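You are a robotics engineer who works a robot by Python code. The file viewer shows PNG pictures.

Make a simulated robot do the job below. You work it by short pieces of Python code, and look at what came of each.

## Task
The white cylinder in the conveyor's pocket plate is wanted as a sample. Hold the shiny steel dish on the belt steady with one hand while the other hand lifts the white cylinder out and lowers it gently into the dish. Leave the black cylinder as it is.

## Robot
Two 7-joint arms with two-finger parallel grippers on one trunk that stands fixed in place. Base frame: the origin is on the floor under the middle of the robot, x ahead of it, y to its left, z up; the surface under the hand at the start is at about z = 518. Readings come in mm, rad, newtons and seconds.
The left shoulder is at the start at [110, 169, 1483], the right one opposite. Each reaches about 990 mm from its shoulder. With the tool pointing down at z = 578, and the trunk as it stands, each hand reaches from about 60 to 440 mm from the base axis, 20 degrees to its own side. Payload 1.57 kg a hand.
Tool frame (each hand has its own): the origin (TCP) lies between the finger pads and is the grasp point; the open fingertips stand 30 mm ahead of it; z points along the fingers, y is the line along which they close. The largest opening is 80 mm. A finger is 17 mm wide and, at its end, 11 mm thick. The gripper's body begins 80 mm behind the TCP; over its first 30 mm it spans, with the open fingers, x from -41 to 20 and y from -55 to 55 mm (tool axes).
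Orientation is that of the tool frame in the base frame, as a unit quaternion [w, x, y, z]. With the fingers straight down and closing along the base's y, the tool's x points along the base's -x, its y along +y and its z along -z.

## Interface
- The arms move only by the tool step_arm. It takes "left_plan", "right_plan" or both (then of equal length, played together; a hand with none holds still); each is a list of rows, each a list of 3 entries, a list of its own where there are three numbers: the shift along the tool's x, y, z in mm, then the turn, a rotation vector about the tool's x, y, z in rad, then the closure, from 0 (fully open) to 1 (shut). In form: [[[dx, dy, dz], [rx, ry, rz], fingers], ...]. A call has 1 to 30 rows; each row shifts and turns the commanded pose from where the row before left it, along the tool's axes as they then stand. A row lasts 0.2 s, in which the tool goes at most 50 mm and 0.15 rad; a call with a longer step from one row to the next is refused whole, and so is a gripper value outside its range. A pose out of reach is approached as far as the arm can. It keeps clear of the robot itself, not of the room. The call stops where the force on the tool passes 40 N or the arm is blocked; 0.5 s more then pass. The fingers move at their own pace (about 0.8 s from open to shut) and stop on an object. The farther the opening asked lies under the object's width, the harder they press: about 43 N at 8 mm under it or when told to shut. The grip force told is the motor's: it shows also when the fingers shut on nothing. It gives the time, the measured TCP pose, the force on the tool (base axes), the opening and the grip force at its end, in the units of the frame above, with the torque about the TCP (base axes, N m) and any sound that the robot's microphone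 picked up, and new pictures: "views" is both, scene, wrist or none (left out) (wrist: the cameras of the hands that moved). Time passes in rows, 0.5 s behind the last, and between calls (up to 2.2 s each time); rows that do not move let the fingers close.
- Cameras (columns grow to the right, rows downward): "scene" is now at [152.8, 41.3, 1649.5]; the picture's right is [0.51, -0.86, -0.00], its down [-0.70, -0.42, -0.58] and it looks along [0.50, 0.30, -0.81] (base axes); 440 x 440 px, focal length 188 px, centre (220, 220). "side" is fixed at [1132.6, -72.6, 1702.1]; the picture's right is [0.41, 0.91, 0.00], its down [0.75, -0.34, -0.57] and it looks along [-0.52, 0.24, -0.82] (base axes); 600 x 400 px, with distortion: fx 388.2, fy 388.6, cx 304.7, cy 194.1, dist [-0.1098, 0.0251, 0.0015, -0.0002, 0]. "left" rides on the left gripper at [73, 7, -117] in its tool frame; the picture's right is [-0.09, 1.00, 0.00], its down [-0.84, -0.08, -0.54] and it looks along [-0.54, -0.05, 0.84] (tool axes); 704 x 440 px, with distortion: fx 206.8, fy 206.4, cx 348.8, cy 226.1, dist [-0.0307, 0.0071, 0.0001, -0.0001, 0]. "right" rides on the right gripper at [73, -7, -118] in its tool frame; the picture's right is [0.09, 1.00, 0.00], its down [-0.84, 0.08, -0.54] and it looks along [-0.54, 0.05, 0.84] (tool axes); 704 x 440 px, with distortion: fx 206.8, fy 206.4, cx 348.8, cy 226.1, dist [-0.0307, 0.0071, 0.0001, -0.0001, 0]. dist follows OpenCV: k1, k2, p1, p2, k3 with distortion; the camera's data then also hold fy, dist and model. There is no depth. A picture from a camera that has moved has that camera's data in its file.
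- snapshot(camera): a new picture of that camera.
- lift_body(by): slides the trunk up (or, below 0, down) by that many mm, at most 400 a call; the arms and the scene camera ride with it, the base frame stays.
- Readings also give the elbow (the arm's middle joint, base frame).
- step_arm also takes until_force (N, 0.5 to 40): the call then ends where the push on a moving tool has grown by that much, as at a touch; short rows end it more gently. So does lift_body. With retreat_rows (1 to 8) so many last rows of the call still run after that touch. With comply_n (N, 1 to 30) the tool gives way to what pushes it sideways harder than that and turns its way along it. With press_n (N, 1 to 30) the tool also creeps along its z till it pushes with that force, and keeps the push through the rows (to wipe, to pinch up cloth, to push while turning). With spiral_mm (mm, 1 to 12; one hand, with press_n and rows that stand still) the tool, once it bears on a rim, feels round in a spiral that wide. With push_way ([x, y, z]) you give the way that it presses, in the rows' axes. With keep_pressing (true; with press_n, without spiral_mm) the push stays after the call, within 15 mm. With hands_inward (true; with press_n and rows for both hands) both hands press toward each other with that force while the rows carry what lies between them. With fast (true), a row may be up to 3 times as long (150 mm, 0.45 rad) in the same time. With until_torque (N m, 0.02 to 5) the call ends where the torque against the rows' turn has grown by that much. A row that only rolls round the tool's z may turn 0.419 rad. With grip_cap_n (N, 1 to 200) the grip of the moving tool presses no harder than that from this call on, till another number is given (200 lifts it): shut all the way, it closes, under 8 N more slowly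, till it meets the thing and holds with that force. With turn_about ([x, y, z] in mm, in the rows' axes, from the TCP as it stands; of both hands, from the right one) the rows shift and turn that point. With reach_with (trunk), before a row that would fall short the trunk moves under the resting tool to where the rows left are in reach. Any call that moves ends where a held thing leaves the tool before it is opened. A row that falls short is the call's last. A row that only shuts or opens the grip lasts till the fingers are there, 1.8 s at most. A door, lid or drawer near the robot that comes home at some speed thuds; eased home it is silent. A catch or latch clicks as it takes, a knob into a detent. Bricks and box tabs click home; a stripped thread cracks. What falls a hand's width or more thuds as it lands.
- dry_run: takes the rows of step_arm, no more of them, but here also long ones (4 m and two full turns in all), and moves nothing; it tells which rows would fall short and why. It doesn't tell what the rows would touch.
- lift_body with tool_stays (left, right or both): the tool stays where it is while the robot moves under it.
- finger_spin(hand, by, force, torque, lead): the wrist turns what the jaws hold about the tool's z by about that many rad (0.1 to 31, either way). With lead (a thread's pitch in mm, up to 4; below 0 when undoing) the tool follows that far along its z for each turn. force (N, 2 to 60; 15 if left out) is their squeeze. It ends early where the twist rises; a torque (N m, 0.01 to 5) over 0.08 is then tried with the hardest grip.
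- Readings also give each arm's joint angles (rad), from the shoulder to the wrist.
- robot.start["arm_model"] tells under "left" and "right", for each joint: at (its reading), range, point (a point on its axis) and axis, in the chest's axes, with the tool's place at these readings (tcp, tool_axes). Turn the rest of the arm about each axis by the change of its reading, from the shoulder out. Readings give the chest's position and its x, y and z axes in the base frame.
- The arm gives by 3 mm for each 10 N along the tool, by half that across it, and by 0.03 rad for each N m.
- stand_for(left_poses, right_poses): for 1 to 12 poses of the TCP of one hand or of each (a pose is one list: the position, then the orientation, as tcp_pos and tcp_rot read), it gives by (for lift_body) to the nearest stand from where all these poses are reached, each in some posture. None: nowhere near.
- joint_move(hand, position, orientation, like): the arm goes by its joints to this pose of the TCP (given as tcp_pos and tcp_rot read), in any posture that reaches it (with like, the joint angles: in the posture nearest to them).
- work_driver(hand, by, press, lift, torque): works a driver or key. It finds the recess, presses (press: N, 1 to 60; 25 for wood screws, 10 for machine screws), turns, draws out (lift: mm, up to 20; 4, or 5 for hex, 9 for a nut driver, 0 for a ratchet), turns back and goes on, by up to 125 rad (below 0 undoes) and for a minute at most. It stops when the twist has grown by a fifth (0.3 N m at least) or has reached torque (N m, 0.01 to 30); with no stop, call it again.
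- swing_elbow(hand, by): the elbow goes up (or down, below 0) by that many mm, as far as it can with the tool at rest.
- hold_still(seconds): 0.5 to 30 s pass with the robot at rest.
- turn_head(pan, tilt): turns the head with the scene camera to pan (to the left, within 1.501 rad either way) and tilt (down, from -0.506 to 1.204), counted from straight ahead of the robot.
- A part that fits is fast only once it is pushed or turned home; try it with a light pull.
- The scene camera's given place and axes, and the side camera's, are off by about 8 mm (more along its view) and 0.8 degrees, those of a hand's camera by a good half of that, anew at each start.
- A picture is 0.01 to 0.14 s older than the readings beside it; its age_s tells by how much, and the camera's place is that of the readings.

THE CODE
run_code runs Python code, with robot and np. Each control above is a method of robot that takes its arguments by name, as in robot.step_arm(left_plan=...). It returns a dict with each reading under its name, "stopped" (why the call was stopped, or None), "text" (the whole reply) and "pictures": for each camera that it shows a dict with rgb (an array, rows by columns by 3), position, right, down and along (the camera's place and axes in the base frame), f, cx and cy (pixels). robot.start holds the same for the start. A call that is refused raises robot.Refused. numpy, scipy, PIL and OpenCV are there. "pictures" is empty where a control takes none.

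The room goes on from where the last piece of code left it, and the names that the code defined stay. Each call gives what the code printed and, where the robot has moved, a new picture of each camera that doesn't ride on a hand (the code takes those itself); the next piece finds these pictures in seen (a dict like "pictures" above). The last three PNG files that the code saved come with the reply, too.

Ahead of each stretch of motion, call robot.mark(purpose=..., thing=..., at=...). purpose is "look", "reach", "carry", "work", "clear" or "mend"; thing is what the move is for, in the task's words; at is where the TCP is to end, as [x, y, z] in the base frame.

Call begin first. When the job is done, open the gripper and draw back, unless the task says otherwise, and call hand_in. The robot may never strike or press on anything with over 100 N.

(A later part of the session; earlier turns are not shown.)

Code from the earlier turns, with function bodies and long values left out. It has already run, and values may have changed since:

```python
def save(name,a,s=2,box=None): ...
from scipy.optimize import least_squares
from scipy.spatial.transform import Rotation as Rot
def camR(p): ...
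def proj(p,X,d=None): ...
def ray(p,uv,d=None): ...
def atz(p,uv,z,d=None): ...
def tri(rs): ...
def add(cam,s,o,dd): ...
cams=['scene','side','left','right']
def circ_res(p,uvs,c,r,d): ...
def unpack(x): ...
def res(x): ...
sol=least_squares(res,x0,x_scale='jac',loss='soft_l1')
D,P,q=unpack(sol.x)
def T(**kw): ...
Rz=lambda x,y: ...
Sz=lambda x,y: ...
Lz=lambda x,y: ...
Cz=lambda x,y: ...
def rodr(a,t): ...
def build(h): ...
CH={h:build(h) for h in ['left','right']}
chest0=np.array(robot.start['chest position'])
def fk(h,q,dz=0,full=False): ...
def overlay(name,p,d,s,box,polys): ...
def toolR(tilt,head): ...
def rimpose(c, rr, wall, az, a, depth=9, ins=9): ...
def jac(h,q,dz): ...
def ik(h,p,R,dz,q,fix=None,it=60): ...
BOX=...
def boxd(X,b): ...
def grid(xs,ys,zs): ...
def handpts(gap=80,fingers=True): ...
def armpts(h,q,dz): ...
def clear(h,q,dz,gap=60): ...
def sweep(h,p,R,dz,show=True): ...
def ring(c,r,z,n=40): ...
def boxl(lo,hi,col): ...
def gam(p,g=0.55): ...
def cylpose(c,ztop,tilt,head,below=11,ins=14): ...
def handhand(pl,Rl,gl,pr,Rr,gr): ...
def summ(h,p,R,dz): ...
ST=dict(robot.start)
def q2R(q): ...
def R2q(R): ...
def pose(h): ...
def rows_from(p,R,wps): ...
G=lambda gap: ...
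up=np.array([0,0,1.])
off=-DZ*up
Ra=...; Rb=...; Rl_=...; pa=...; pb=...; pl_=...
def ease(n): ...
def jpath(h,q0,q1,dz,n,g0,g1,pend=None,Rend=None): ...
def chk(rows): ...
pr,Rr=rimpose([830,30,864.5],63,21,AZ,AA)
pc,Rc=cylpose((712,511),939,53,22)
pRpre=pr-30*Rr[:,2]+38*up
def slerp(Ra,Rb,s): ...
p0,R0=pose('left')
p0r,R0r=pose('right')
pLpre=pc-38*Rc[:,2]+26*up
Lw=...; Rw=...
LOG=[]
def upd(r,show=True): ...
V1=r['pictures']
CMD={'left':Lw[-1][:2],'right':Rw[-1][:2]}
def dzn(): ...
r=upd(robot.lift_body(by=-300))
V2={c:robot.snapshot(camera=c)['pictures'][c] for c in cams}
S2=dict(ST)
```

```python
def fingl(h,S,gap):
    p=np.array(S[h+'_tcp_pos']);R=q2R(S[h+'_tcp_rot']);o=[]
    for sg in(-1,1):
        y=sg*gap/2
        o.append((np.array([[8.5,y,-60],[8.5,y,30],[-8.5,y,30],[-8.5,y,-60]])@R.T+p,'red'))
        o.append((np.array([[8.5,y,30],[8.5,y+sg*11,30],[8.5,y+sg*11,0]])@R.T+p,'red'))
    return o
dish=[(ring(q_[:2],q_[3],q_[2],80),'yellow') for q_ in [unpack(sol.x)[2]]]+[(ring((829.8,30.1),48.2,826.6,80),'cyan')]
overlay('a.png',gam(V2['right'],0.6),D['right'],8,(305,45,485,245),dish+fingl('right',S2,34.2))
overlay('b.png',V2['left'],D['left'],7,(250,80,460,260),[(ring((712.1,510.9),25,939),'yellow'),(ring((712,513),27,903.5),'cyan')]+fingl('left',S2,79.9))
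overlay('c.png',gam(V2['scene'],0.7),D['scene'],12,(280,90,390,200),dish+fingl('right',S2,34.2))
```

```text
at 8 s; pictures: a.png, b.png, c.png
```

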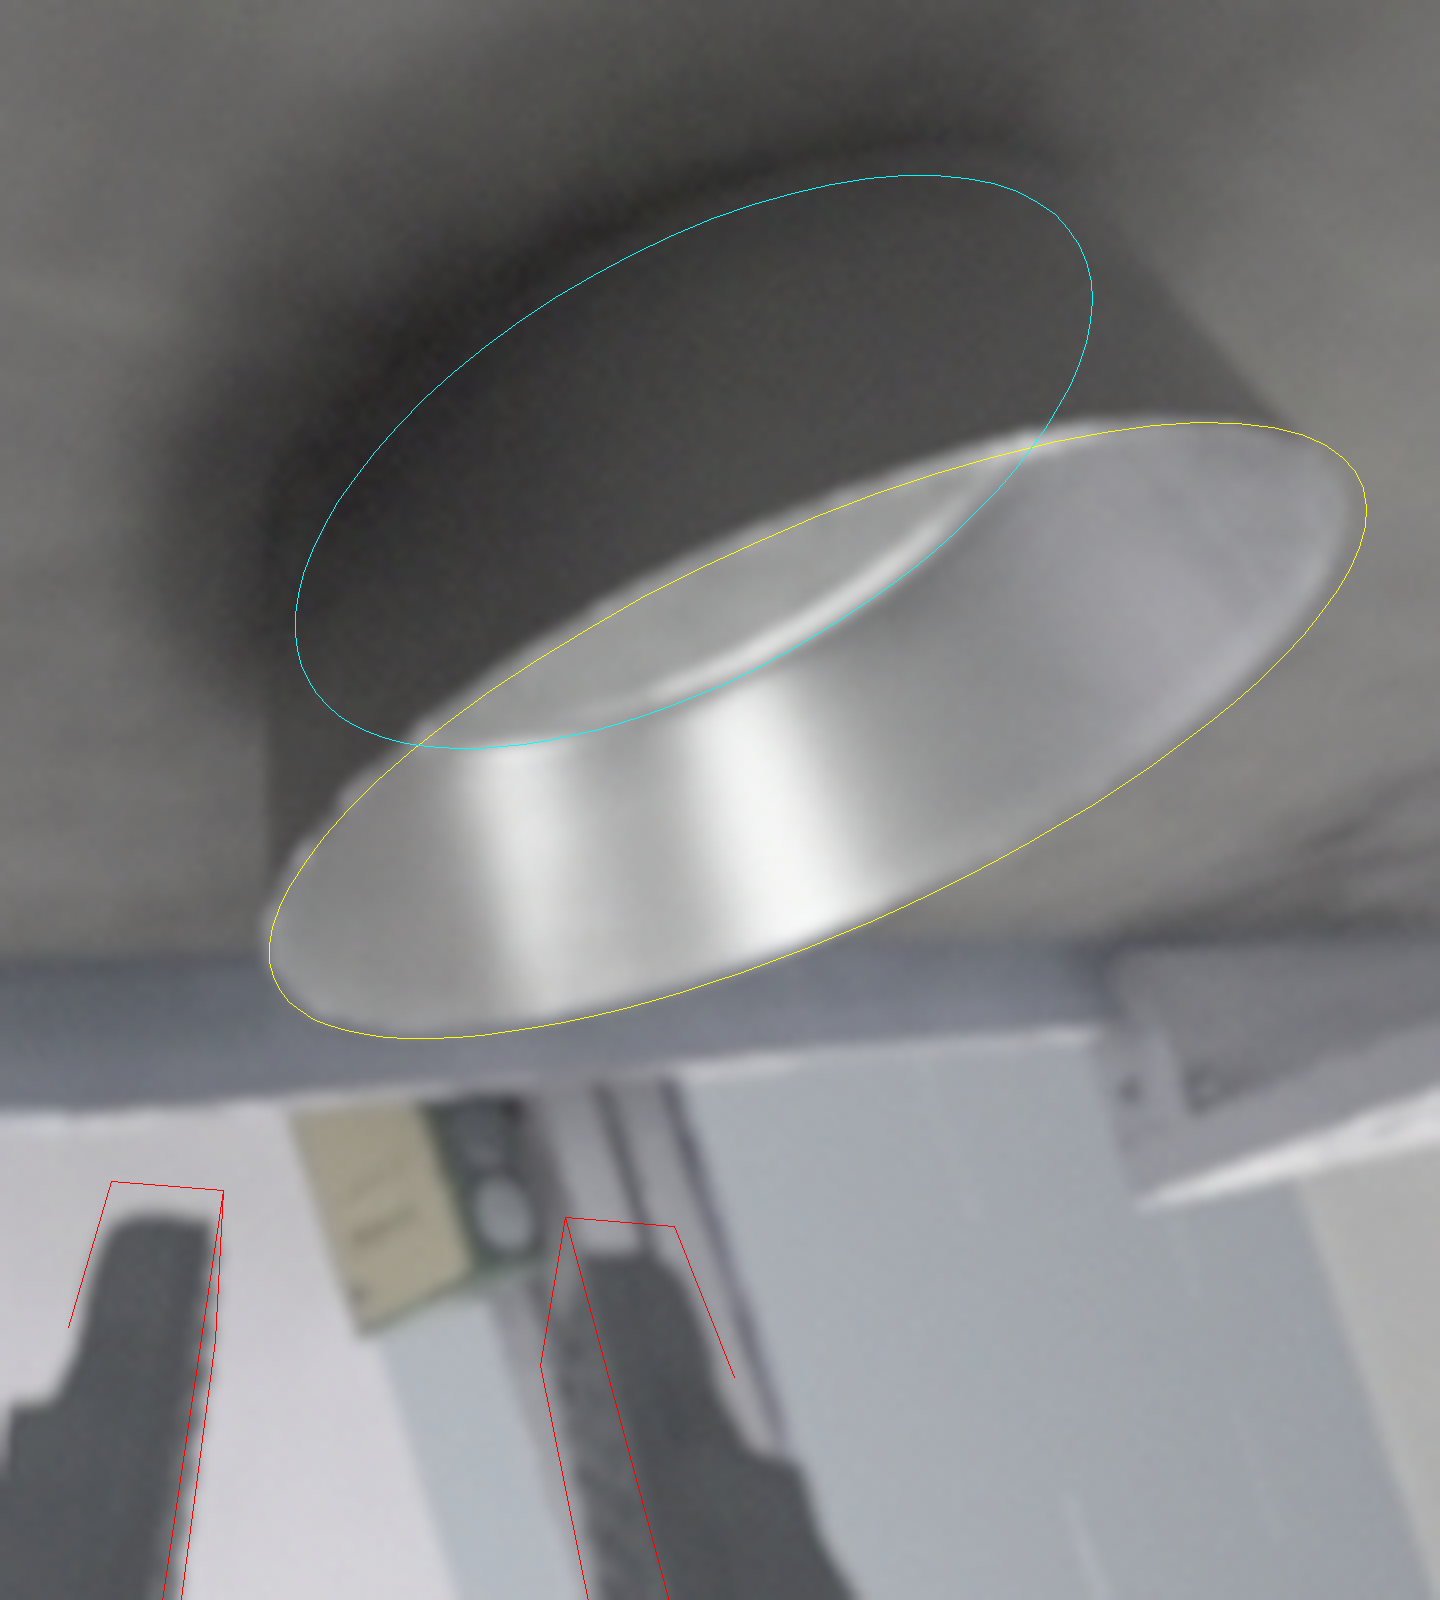

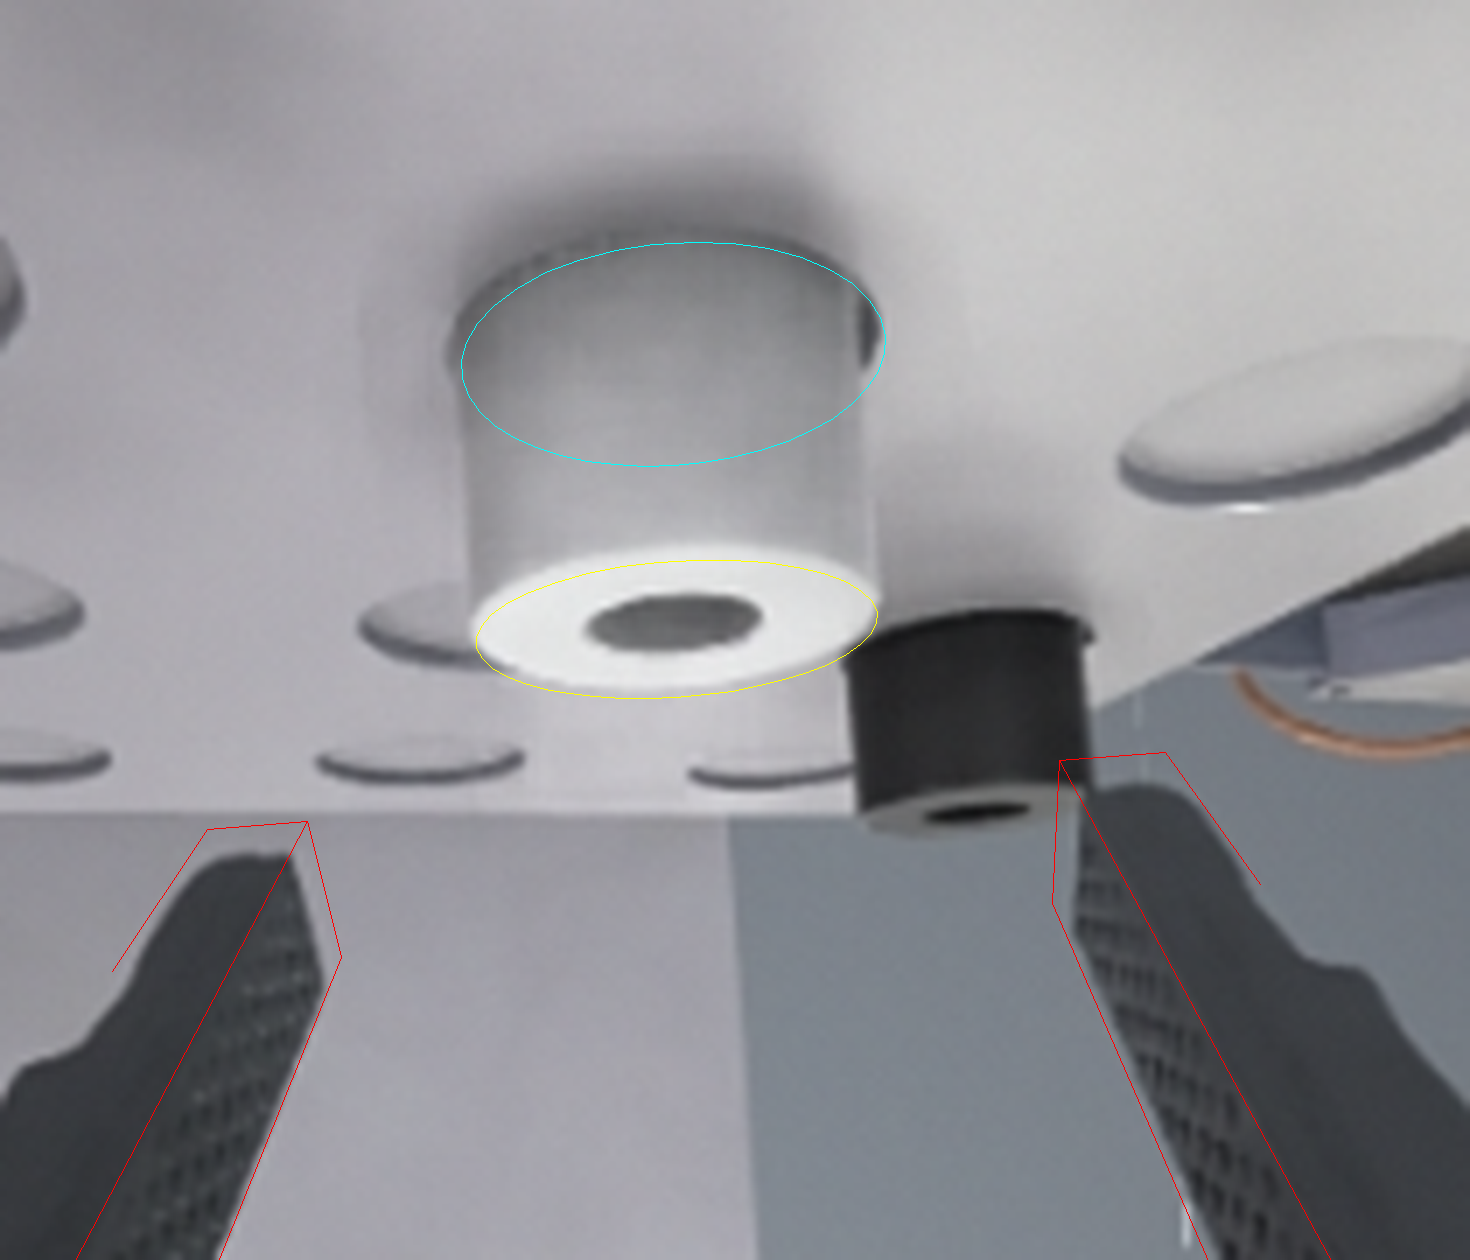

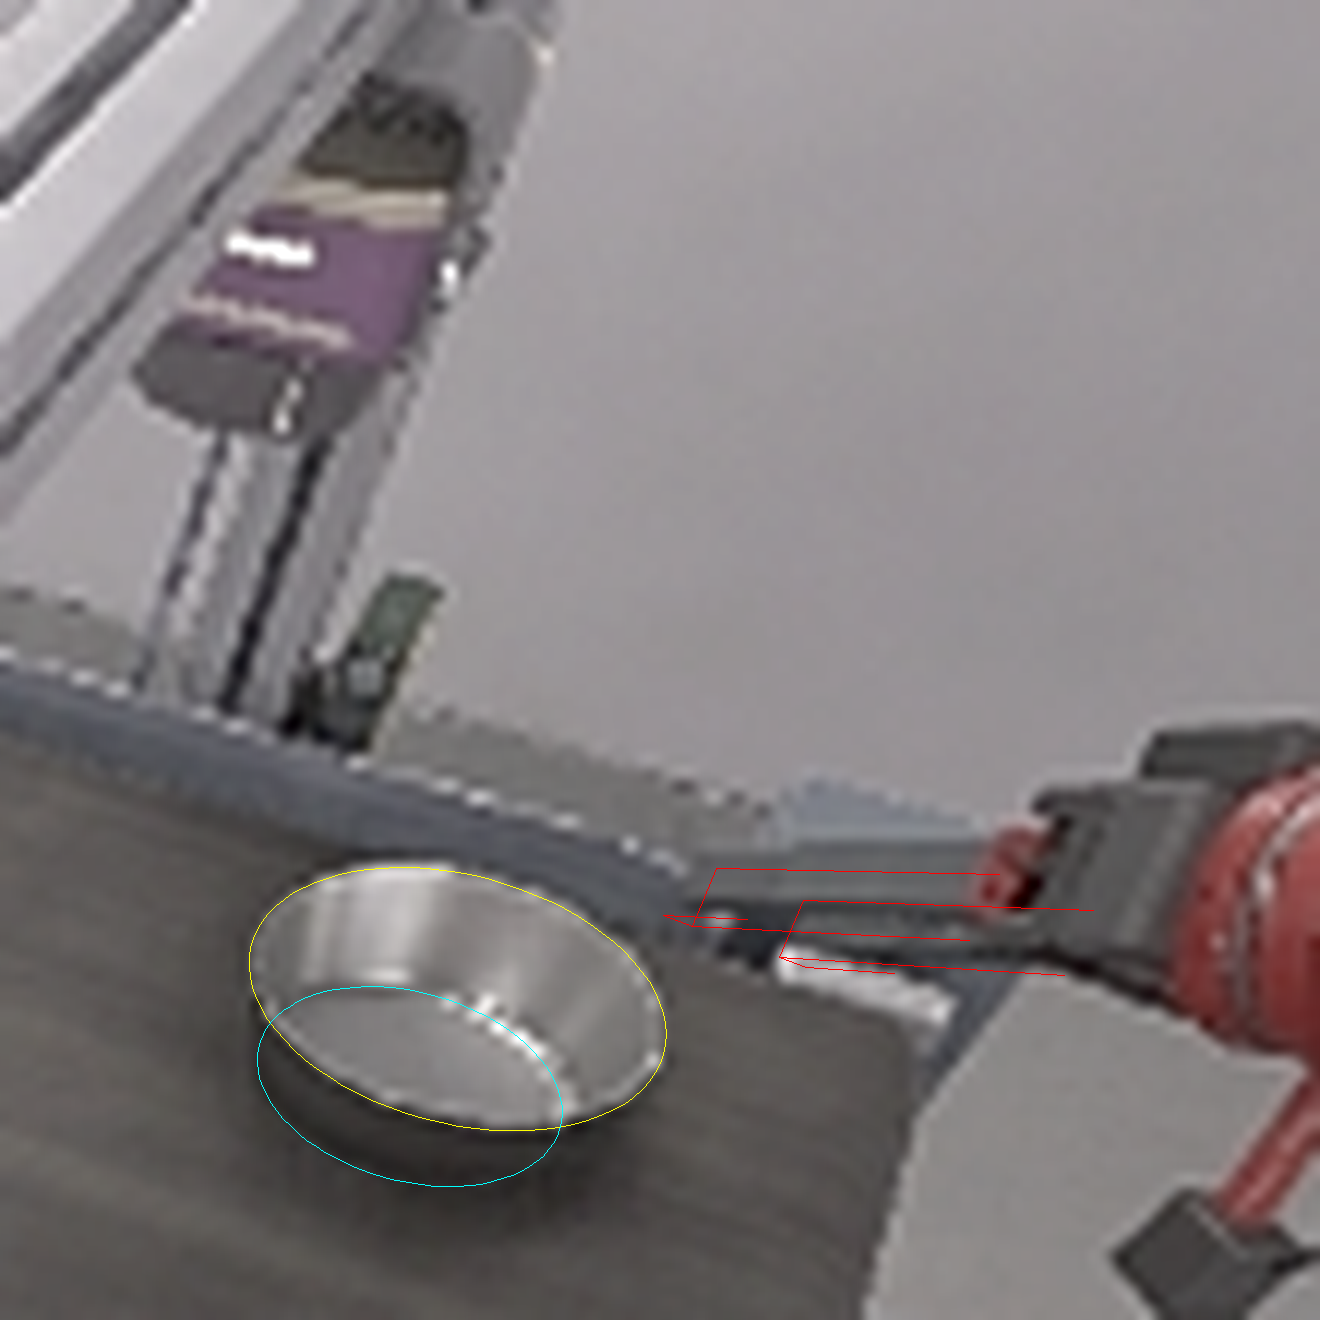

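```python
Rz2=lambda a:np.array(a,float)/8+(305,45)
Lz2=lambda a:np.array(a,float)/7+(250,80)
rim2=Rz2([(264,930),(280,990),(330,1022),(420,1033),(560,1012),(720,972),(880,915),(1040,835),(1190,735),(1300,630),(1350,540),(1345,475),(1290,432),(1180,415),(1040,428),(880,475),(720,545),(560,630),(420,718),(345,795),(295,855)])
bot2=Rz2([(470,742),(560,735),(660,705),(760,665),(860,605),(940,535),(990,480)])
ft={'right':[((8.5,-1),Rz2((212,1220)),34.2),((8.5,1),Rz2((580,1252)),34.2)],
    'left':[((8.5,-1),Lz2((291,853)),79.9),((-8.5,-1),Lz2((324,988)),79.9),((8.5,1),Lz2((1083,792)),79.9),((-8.5,1),Lz2((1075,933)),79.9)]}
obs2={'left':{'W':Lz2((674,622)),'B':Lz2((976,811)),'c30':np.array([432,391])/2.},'right':{'c30':Rz2((1135,1207))}}
pock2={'p10':np.array([(331,207),(350,186),(385,180),(440,189),(490,217),(507,245),(490,264),(450,268),(400,259),(350,236)])/2.,
       'p02':np.array([(1005,172),(1020,145),(1080,96),(1160,50),(1240,25),(1272,40),(1240,85),(1160,143),(1080,181),(1030,190)])/2.,
       'p01':np.array([(711,35),(720,80),(755,115),(800,124),(860,105),(920,55)])/2.}
n0=len(sol.x)
def res2(x):
    r=list(res(x[:n0]));D,P,q=unpack(x[:n0]);e={'left':x[n0:n0+6],'right':x[n0+6:n0+12]};dg,dl,rp=x[n0+12:n0+15]
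    for h in e:
        r+=list(e[h][:3]/0.8)+list(e[h][3:]/0.004)
        p=np.array(S2[h+'_tcp_pos']);R=q2R(S2[h+'_tcp_rot'])
        for (xx,sg),uv,gap in ft[h]:
            r+=list((proj(V2[h],R@np.array([xx,sg*(gap/2+dg),30+dl])+p,D[h])[0]-uv)/0.6)
        for k,uv in obs2[h].items(): r+=list((proj(V2[h],P[k],D[h]+e[h])[0]-uv)/0.5)
    r+=[dg/1.0,dl/1.5]
    r+=list(circ_res(V2['right'],rim2,q[:3],q[3],D['right']+e['right'])/0.6)
    r+=list(circ_res(V2['right'],bot2,[q[0],q[1],q[4]],q[5],D['right']+e['right'])/0.9)
    for k in pock2: r+=list(circ_res(V2['left'],pock2[k],P[k],rp,D['left']+e['left'])/0.8)
    return np.array(r)
sol2=least_squares(res2,np.concatenate([sol.x,np.zeros(14),[27]]),x_scale='jac',loss='soft_l1',max_nfev=40)
D2,P2,q2=unpack(sol2.x[:n0]);E2={'left':sol2.x[n0:n0+6],'right':sol2.x[n0+6:n0+12]}
print('rms',np.sqrt(np.mean(sol2.fun**2)),sol2.x[n0:].round(3))
for c in D2: print(c,D2[c][:3].round(1),np.degrees(D2[c][3:]).round(2))
for k in ['p00','p01','p10','p21','W','B','c00','c30','bnr','bnl']: print(k,P2[k].round(1))
print('dish',q2.round(1),np.degrees(np.arctan((q2[3]-q2[5])/(q2[2]-q2[4]))))
# wall slope from outer silhouette
dR=D2['right']+E2['right']
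for pair in [((266,700),(266,860)),((1100,200),(1270,405))]:
    v=[ray(V2['right'],Rz2(u),dR) for u in pair];nn=np.cross(v[0][1],v[1][1]);nn/=np.linalg.norm(nn);print('slope',np.degrees(np.arcsin(abs(nn[2]))))
# scanner ring
lens_pts=np.array([(1178,630),(1200,614),(1260,608),(1330,616),(1390,637),(1400,683),(1330,680),(1260,668),(1200,650)])/2.
sc=np.array([(130,372),(165,405),(215,428),(270,437),(330,432)])/12+(280,90)
f=lambda x:np.concatenate([circ_res(V2['right'],lens_pts,x[:3],x[3],dR),circ_res(V2['scene'],sc,x[:3],x[3],D2['scene'])])
s3=least_squares(f,[742,134,1065,30]);print('ring',s3.x.round(1),s3.fun.round(1))
for uv in [(472,630),(878,605)]:
    X=atz(V2['left'],Lz2(uv),P2['W'][2],D2['left']+E2['left']);print(np.linalg.norm(X[:2]-P2['W'][:2]))
```

```text
rms 0.6458785785712164 [ 1.9300e-01 -3.2400e-01  2.6900e-01  2.0000e-03 -1.0000e-03 -2.0000e-03
  2.0300e-01  3.4000e-01 -3.3100e-01 -0.0000e+00 -1.0000e-03  2.0000e-03
  1.3340e+00 -7.3200e-01  2.6227e+01]
scene [ 0.3 -1.7  4.8] [-0.26  1.29  0.29]
side [ 0.2 -2.9  0.5] [-0.22  0.18 -0.43]
left [ 0.6 -4.   8.4] [0.12 0.07 0.26]
right [-0.9 -3.5 -6.3] [-0.08  0.26 -0.16]
p00 [610.3 412.8 900. ]
p01 [611.1 511.5 899.7]
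p10 [710.2 411.8 900. ]
p21 [810.4 511.8 899.9]
W [710.8 510.5 934.8]
B [810.9 610.7 934.8]
c00 [549.4 350.8 899.7]
c30 [966.1 350.3 899.7]
bnr [ 474.9  126.2 1187.6]
bnl [ 474.2  164.3 1186.7]
dish [828.6  28.9 861.3  62.9 823.7  48.1] 21.447276887558612
slope 16.688294538724204
slope 14.08666043872886
ring [ 734.3  137.6 1069.7   29. ] [-0.6 -1.1 -1.1 -0.5  2.1 -2.5  0.3  1.9  1.6 -1.3 -1.1 -0.6 -0.3  0.1]
24.56444298654661
25.061483364705825
at 8 s; pictures: none, as the robot has not moved
```

```python
acc=np.mean([robot.snapshot(camera='right')['pictures']['right']['rgb'].astype(float) for i in range(8)],0)
g=acc.mean(2)
from scipy.ndimage import map_coordinates,gaussian_filter1d
def trace(g,a,b,w=4,n=12):
    a=np.array(a,float);b=np.array(b,float);t=(b-a)/np.linalg.norm(b-a);nn=np.array([-t[1],t[0]]);out=[]
    for s in np.linspace(0,1,n):
        o=np.linspace(-w,w,81);Pn=a+(b-a)*s+o[:,None]*nn
        v=np.mean([map_coordinates(g,[Pn[:,1]+k*t[1]-.5,Pn[:,0]+k*t[0]-.5],order=3) for k in(-1,0,1)],0)
        d=np.abs(gaussian_filter1d(v,6,order=1));out.append(Pn[np.argmax(d[8:-8])+8])
    return np.array(out)
e1=trace(g,Rz2((266,690)),Rz2((266,830)));e2=trace(g,Rz2((1110,212)),Rz2((1255,385)))
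for e in(e1,e2):
    vs=np.array([ray(V2['right'],u,dR)[1] for u in e]);nn=np.linalg.svd(vs)[2][-1];C=ray(V2['right'],e[0],dR)[0]
    if nn@(q2[:3]-C)>0:nn=-nn
    sl=np.arcsin(-nn[2]);print('slope',np.degrees(sl),'r at rim',-(nn@(q2[:3]-C))/np.cos(sl),(vs@nn*207).round(2))
p_=dict(V2['right']);p_['rgb']=np.clip((acc-15)*3,0,255).astype(np.uint8)
dz_=q2[2]-q2[4]+1.5
overlay('a.png',p_,dR,8,(305,45,485,185),[(ring(q2[:2],q2[3],q2[2],80),'yellow'),(ring(q2[:2],q2[3]-dz_*np.tan(np.radians(16)),q2[2]-dz_,80),'cyan')])
```

```text
slope 15.947562804843036 r at rim 61.969854412137934 [ 0.04 -0.03 -0.01  0.01  0.03 -0.04 -0.02 -0.   -0.07  0.04  0.06 -0.01]
slope 14.49420662846226 r at rim 61.324975799822504 [ 0.11  0.1  -0.15  0.03  0.02 -0.11 -0.12 -0.   -0.01 -0.01  0.04  0.1 ]
at 8 s; pictures: a.png
```

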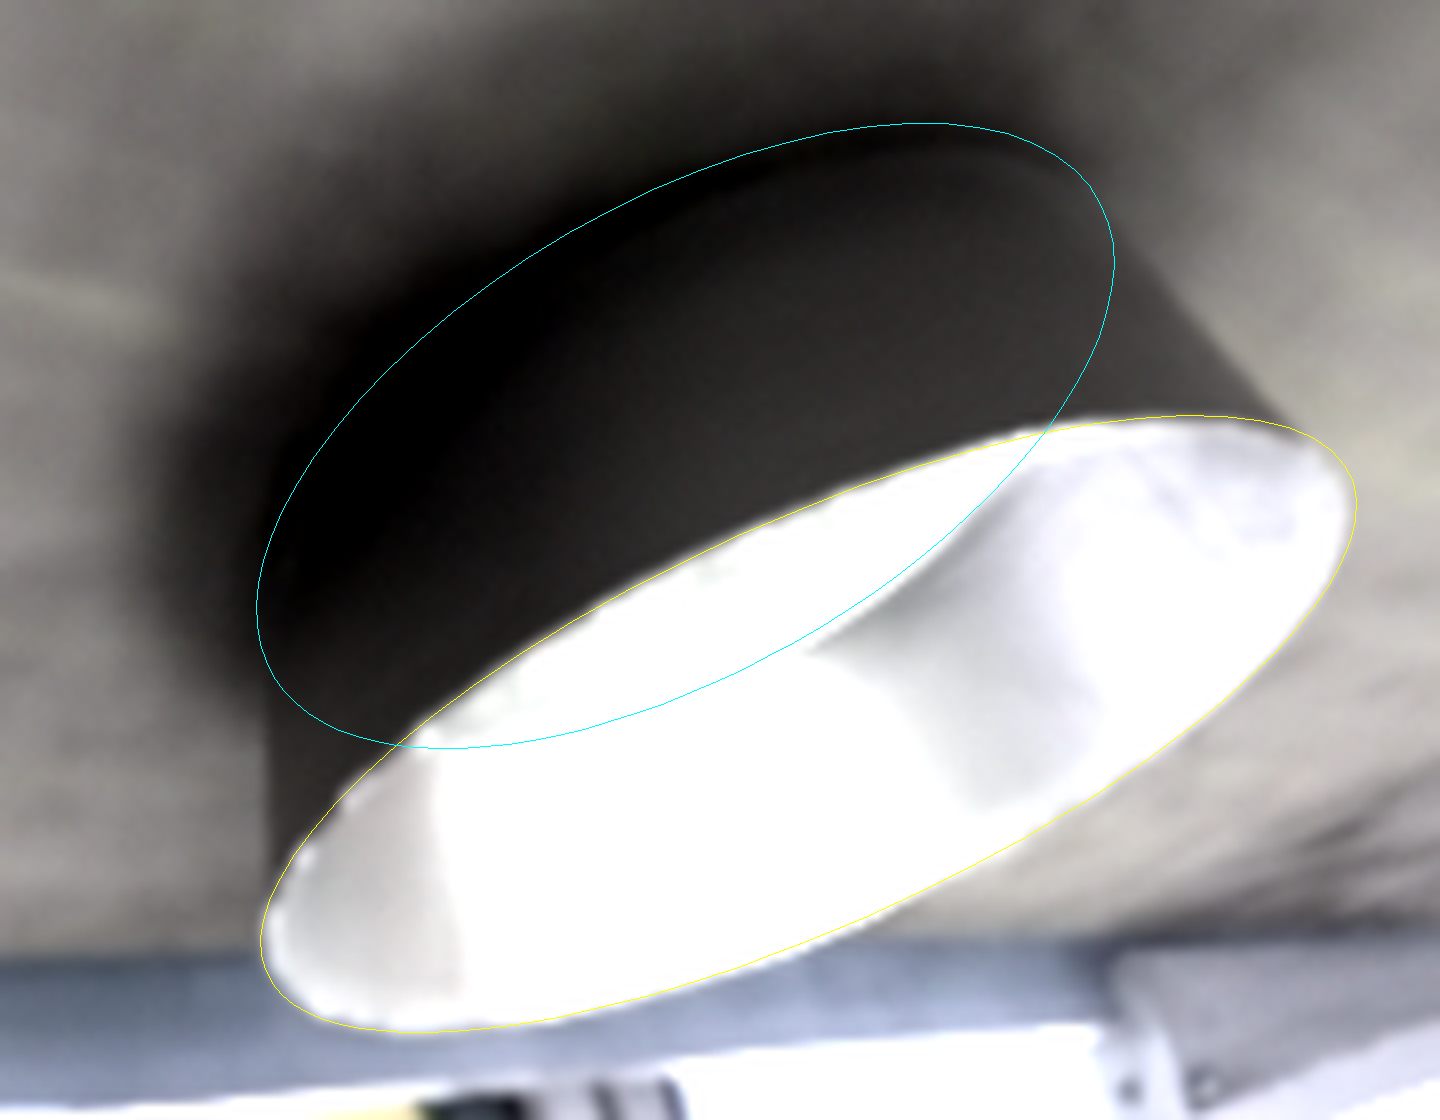

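```python
DC=np.array([828.6,28.9,861.0]);WC=np.array([710.8,510.5]);WT=935.
def rimpose2(az,a,depth=8,ins=8,ts=6,no=1.2):
    p,R=rimpose(DC,61,15.3,az,a,depth,ins);t=np.array([-np.sin(np.radians(az)),np.cos(np.radians(az)),0])
    return p+ts*t+no*R[:,1],R
BOX['lens']=([703,106,1064],[766,169,1090]);BOX['plate']=([548,348,800],[968,672,901]);BOX['belt']=([560,-125,700],[960,1200,822]);BOX['beam']=([472,123,1145],[1010,167,1190])
for az,a in[(-58,52),(-56,52),(-55,53),(-53,54)]:
    p,R=rimpose2(az,a)
    for hd in(-8,-12):
        pl_,Rl_=cylpose(DC[:2]+[0,2],863,53,hd)
        print(az,a,hd,p.round(1),handhand(pl_,Rl_,58,p,R,3),end=' ')
    print(summ('right',p,R,dzn()))
    pc,Rc=cylpose(WC,WT,53,22);pb,Rb=cylpose((750,160),921,53,0);pa,Ra=cylpose(DC[:2]+[0,2],913,53,-8);pl_,Rl_=cylpose(DC[:2]+[0,2],863,53,-8)
    Lw2=[(pc,Rc,0),(pc+30*up,Rc,G(50)),(pb,Rb,G(50)),(pa,Ra,G(50)),(pl_,Rl_,G(50)),(pl_,Rl_,G(58))]
    print(robot.dry_run(left_plan=rows_from(*pose('left'),Lw2),right_plan=rows_from(*pose('right'),[(p,R,1)]*6))['text'])
```

```text
-58 52 -8 [851.5 -29.1 866.7] (np.float64(10.2), np.float64(19.9)) -58 52 -12 [851.5 -29.1 866.7] (np.float64(12.1), np.float64(23.9)) (7, array([ 0.03,  0.44,  0.  ,  0.15,  0.65, -0.42, -0.44]), {'belt': (29, 29)})
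every row is in reach
-56 52 -8 [853.5 -28.3 866.7] (np.float64(11.1), np.float64(21.8)) -56 52 -12 [853.5 -28.3 866.7] (np.float64(13.2), np.float64(26.1)) (6, array([-0.1 ,  0.46,  0.1 ,  0.12,  0.75, -0.41, -0.56]), {'belt': (29, 30)})
every row is in reach
-55 53 -8 [854.2 -27.9 866.4] (np.float64(11.3), np.float64(23.4)) -55 53 -12 [854.2 -27.9 866.4] (np.float64(13.6), np.float64(27.6)) (6, array([-0.1 ,  0.46,  0.1 ,  0.12,  0.78, -0.41, -0.59]), {'belt': (27, 27)})
every row is in reach
-53 54 -8 [856.  -27.  866.1] (np.float64(12.2), np.float64(26.0)) -53 54 -12 [856.  -27.  866.1] (np.float64(14.6), np.float64(30.3)) (5, array([ 0.05,  0.47,  0.  ,  0.1 ,  0.76, -0.39, -0.63]), {'belt': (24, 25)})
every row is in reach
at 8 s; pictures: scene, side
```

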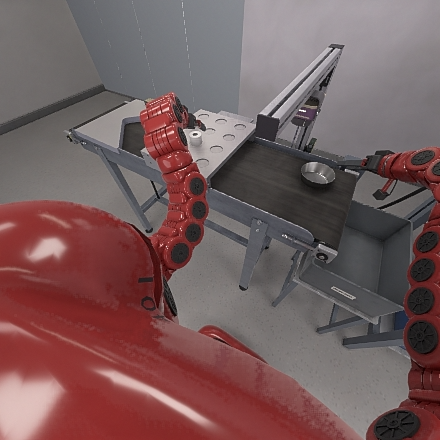

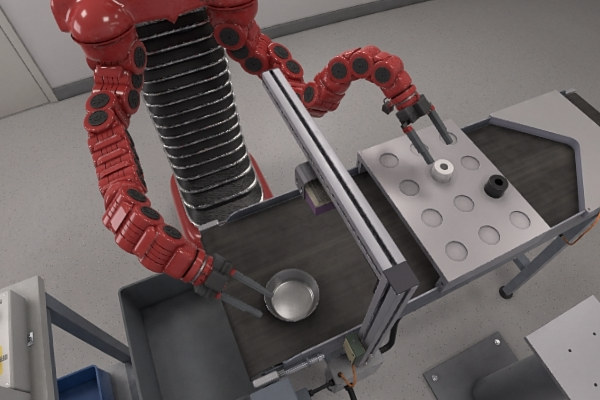

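```python
pr,Rr=rimpose2(-55,53)
pc,Rc=cylpose(WC,WT,53,22)
def line(h,p1,R1,n,g0,g1):
    p0,R0=pose(h);return [(p0+(p1-p0)*s,slerp(R0,R1,min(1,1.3*s)),g0+(g1-g0)*s) for s in ease(n)]
Lw=line('left',pc,Rc,8,0,G(70));Rw=line('right',pr,Rr,8,G(34),G(26))
robot.mark(purpose='reach',thing='rim of the steel dish (right hand) and white cylinder (left hand)',at=[float(v) for v in pr])
r=upd(robot.step_arm(left_plan=rows_from(*pose('left'),Lw),right_plan=rows_from(*pose('right'),Rw),views='both'))
V3=r['pictures'];S3=dict(ST)
for h,(p,R) in {'left':(pc,Rc),'right':(pr,Rr)}.items():
    print(h,(pose(h)[0]-p).round(1),Rot.from_matrix(pose(h)[1]@R.T).as_rotvec().round(3))
dish=[(ring(DC,61.7,861,80),'yellow')]
overlay('a.png',gam(V3['right'],0.6),D2['right'],7,(300,130,520,320),dish+fingl('right',S3,ST['right_finger_gap']+2.6))
overlay('b.png',V3['left'],D2['left'],7,(250,130,460,300),[(ring(WC,25,WT),'yellow')]+fingl('left',S3,ST['left_finger_gap']+2.6))
save('c.png',V3['side']['rgb'],5,(210,110,510,350))
```

```text
t: 10.8
left_tcp_pos: [698.1, 506.3, 931.1]
left_tcp_rot: [0.436, -0.17, 0.88, 0.084]
left_wrist_force: [-0.4, -0.8, 0.0]
left_wrist_torque: [0.0, 0.01, -0.02]
left_finger_gap: 70.1
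left_finger_force: 0.0
left_joint angles: [1.051, 0.312, -0.515, 0.372, -0.504, -0.539, -0.339]
left_elbow: [406.7, 320.3, 962.5]
right_tcp_pos: [854.3, -28.7, 867.2]
right_tcp_rot: [0.384, -0.21, 0.865, 0.247]
right_wrist_force: [-0.5, 0.0, 0.3]
right_wrist_torque: [0.02, -0.03, 0.0]
right_finger_gap: 26.4
right_finger_force: 0.0
right_joint angles: [0.394, 0.499, -0.243, 0.054, 0.644, -0.342, -0.538]
right_elbow: [521.3, -208.6, 1006.5]
left joints allow a turn about the tool's z of: [2.967, -3.316]
right joints allow a turn about the tool's z of: [4.014, -2.443]
trunk travel left (down, up): [-496.0, 394.0]
chest position: [4.0, -0.6, 1091.9]
chest axes: [[1.0, 0.0, -0.0034], [0.0, 1.0, -0.0006], [0.0034, 0.0006, 1.0]]
head pan, tilt: [0.536, 0.949]
left [-0.9  0.6 -2.5] [-0.002  0.005 -0.003]
right [ 0.1 -0.8  0.8] [-0.001  0.004  0.001]
Traceback (most recent call last):
  File "code19", line 15, in <module>
    save('c.png',V3['side']['rgb'],5,(210,110,510,350))
                 ~~^^^^^^^^
KeyError: 'side'
at 11 s; pictures: scene, side, a.png, b.png
```

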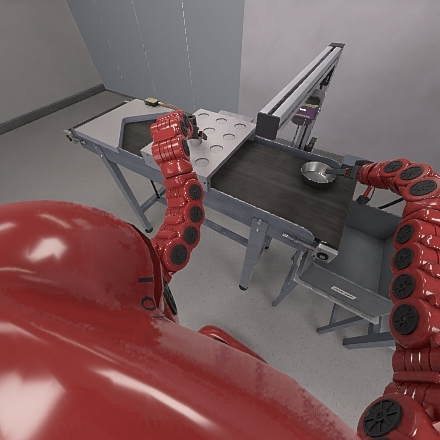

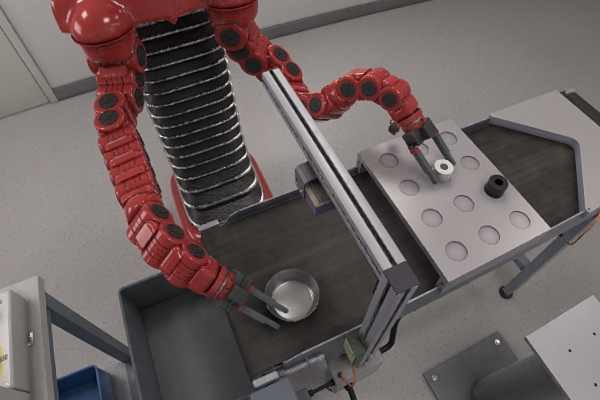

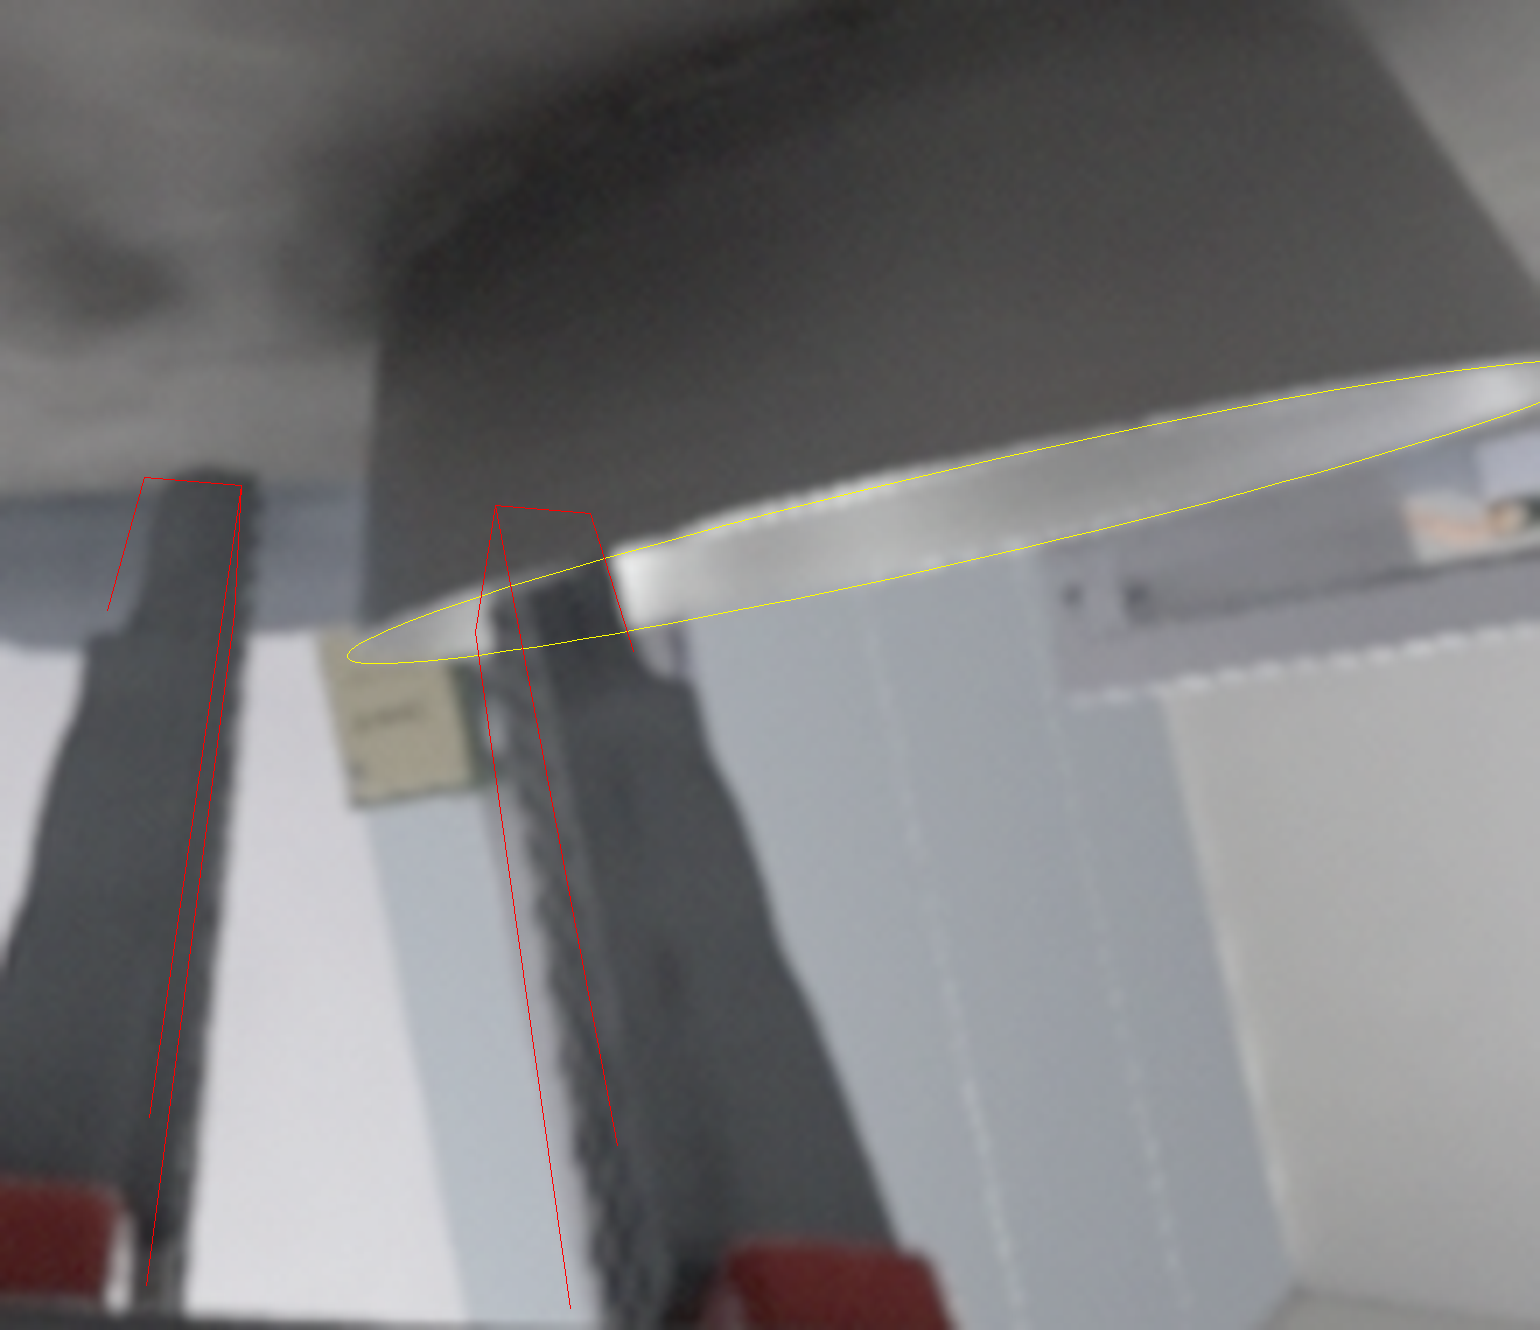

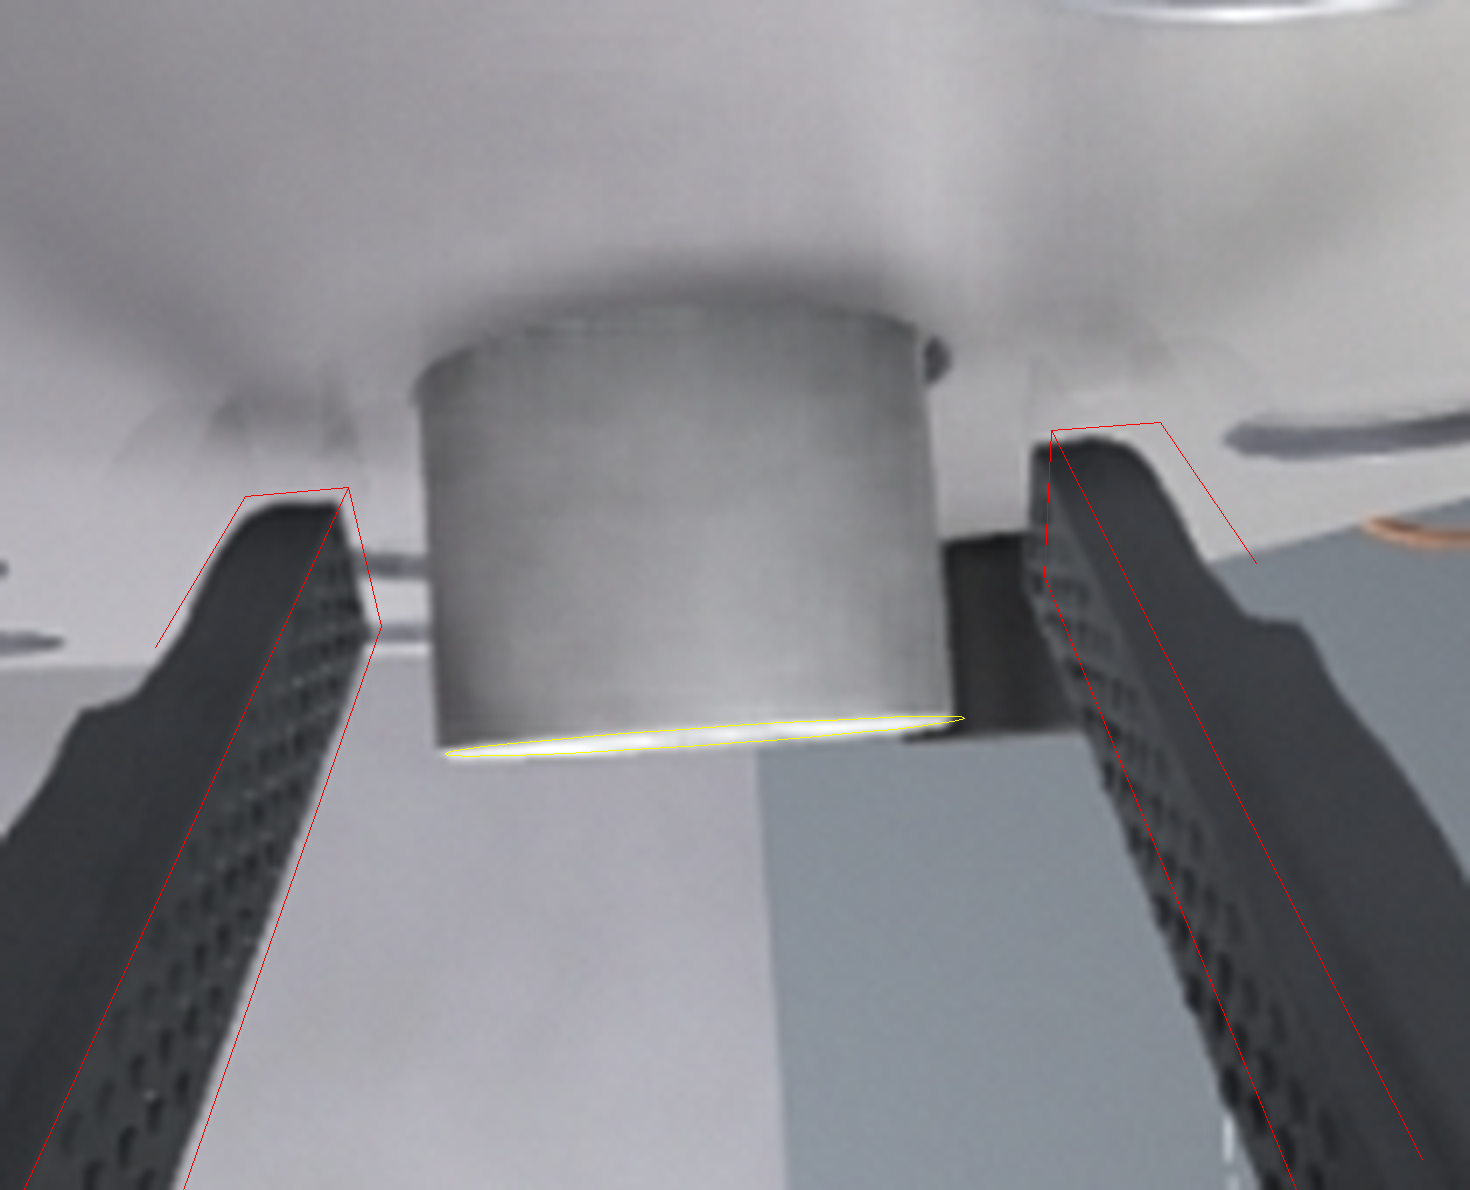

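```python
side_before=np.mean([robot.snapshot(camera='side')['pictures']['side']['rgb'].astype(float) for i in range(3)],0)
robot.mark(purpose='work',thing='hold the steel dish steady',at=[float(v) for v in pose('right')[0]])
r=upd(robot.step_arm(right_plan=[[[0,0,0],[0,0,0],1]],grip_cap_n=15,views='wrist'))
V4=r['pictures'];S4=dict(ST)
V4['side']=robot.snapshot(camera='side')['pictures']['side']
overlay('a.png',gam(V4['right'],0.6),D2['right'],5,(300,110,560,320),dish)
overlay('c.png',V4['side'],D2['side'],9,(220,240,340,345),dish)
```

```text
t: 12.9
left_tcp_pos: [698.2, 506.2, 931.1]
left_tcp_rot: [0.436, -0.17, 0.88, 0.084]
left_wrist_force: [0.3, 0.2, 0.4]
left_mean force: [0.03, 0.06, 0.01]
left_wrist_torque: [-0.02, 0.03, -0.02]
left_finger_gap: 70.1
left_finger_force: 0.0
left_joint angles: [1.051, 0.312, -0.515, 0.372, -0.504, -0.539, -0.339]
left_elbow: [406.7, 320.3, 962.5]
right_tcp_pos: [854.5, -29.0, 866.9]
right_tcp_rot: [0.384, -0.21, 0.865, 0.247]
right_wrist_force: [0.6, 0.4, 1.1]
right_mean force: [0.05, 0.21, 0.44]
right_wrist_torque: [0.02, -0.02, -0.05]
right_finger_gap: 6.2
right_finger_force: 13.8
right_joint angles: [0.389, 0.499, -0.239, 0.054, 0.648, -0.344, -0.539]
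right_elbow: [521.3, -208.6, 1006.5]
right joints allow a turn about the tool's z of: [4.014, -2.443]
trunk travel left (down, up): [-492.0, 398.0]
chest position: [3.9, -0.5, 1091.9]
chest axes: [[1.0, 0.0, -0.0032], [0.0, 1.0, -0.0007], [0.0032, 0.0007, 1.0]]
head pan, tilt: [0.536, 0.949]
at 13 s; pictures: scene, side, a.png, c.png
```

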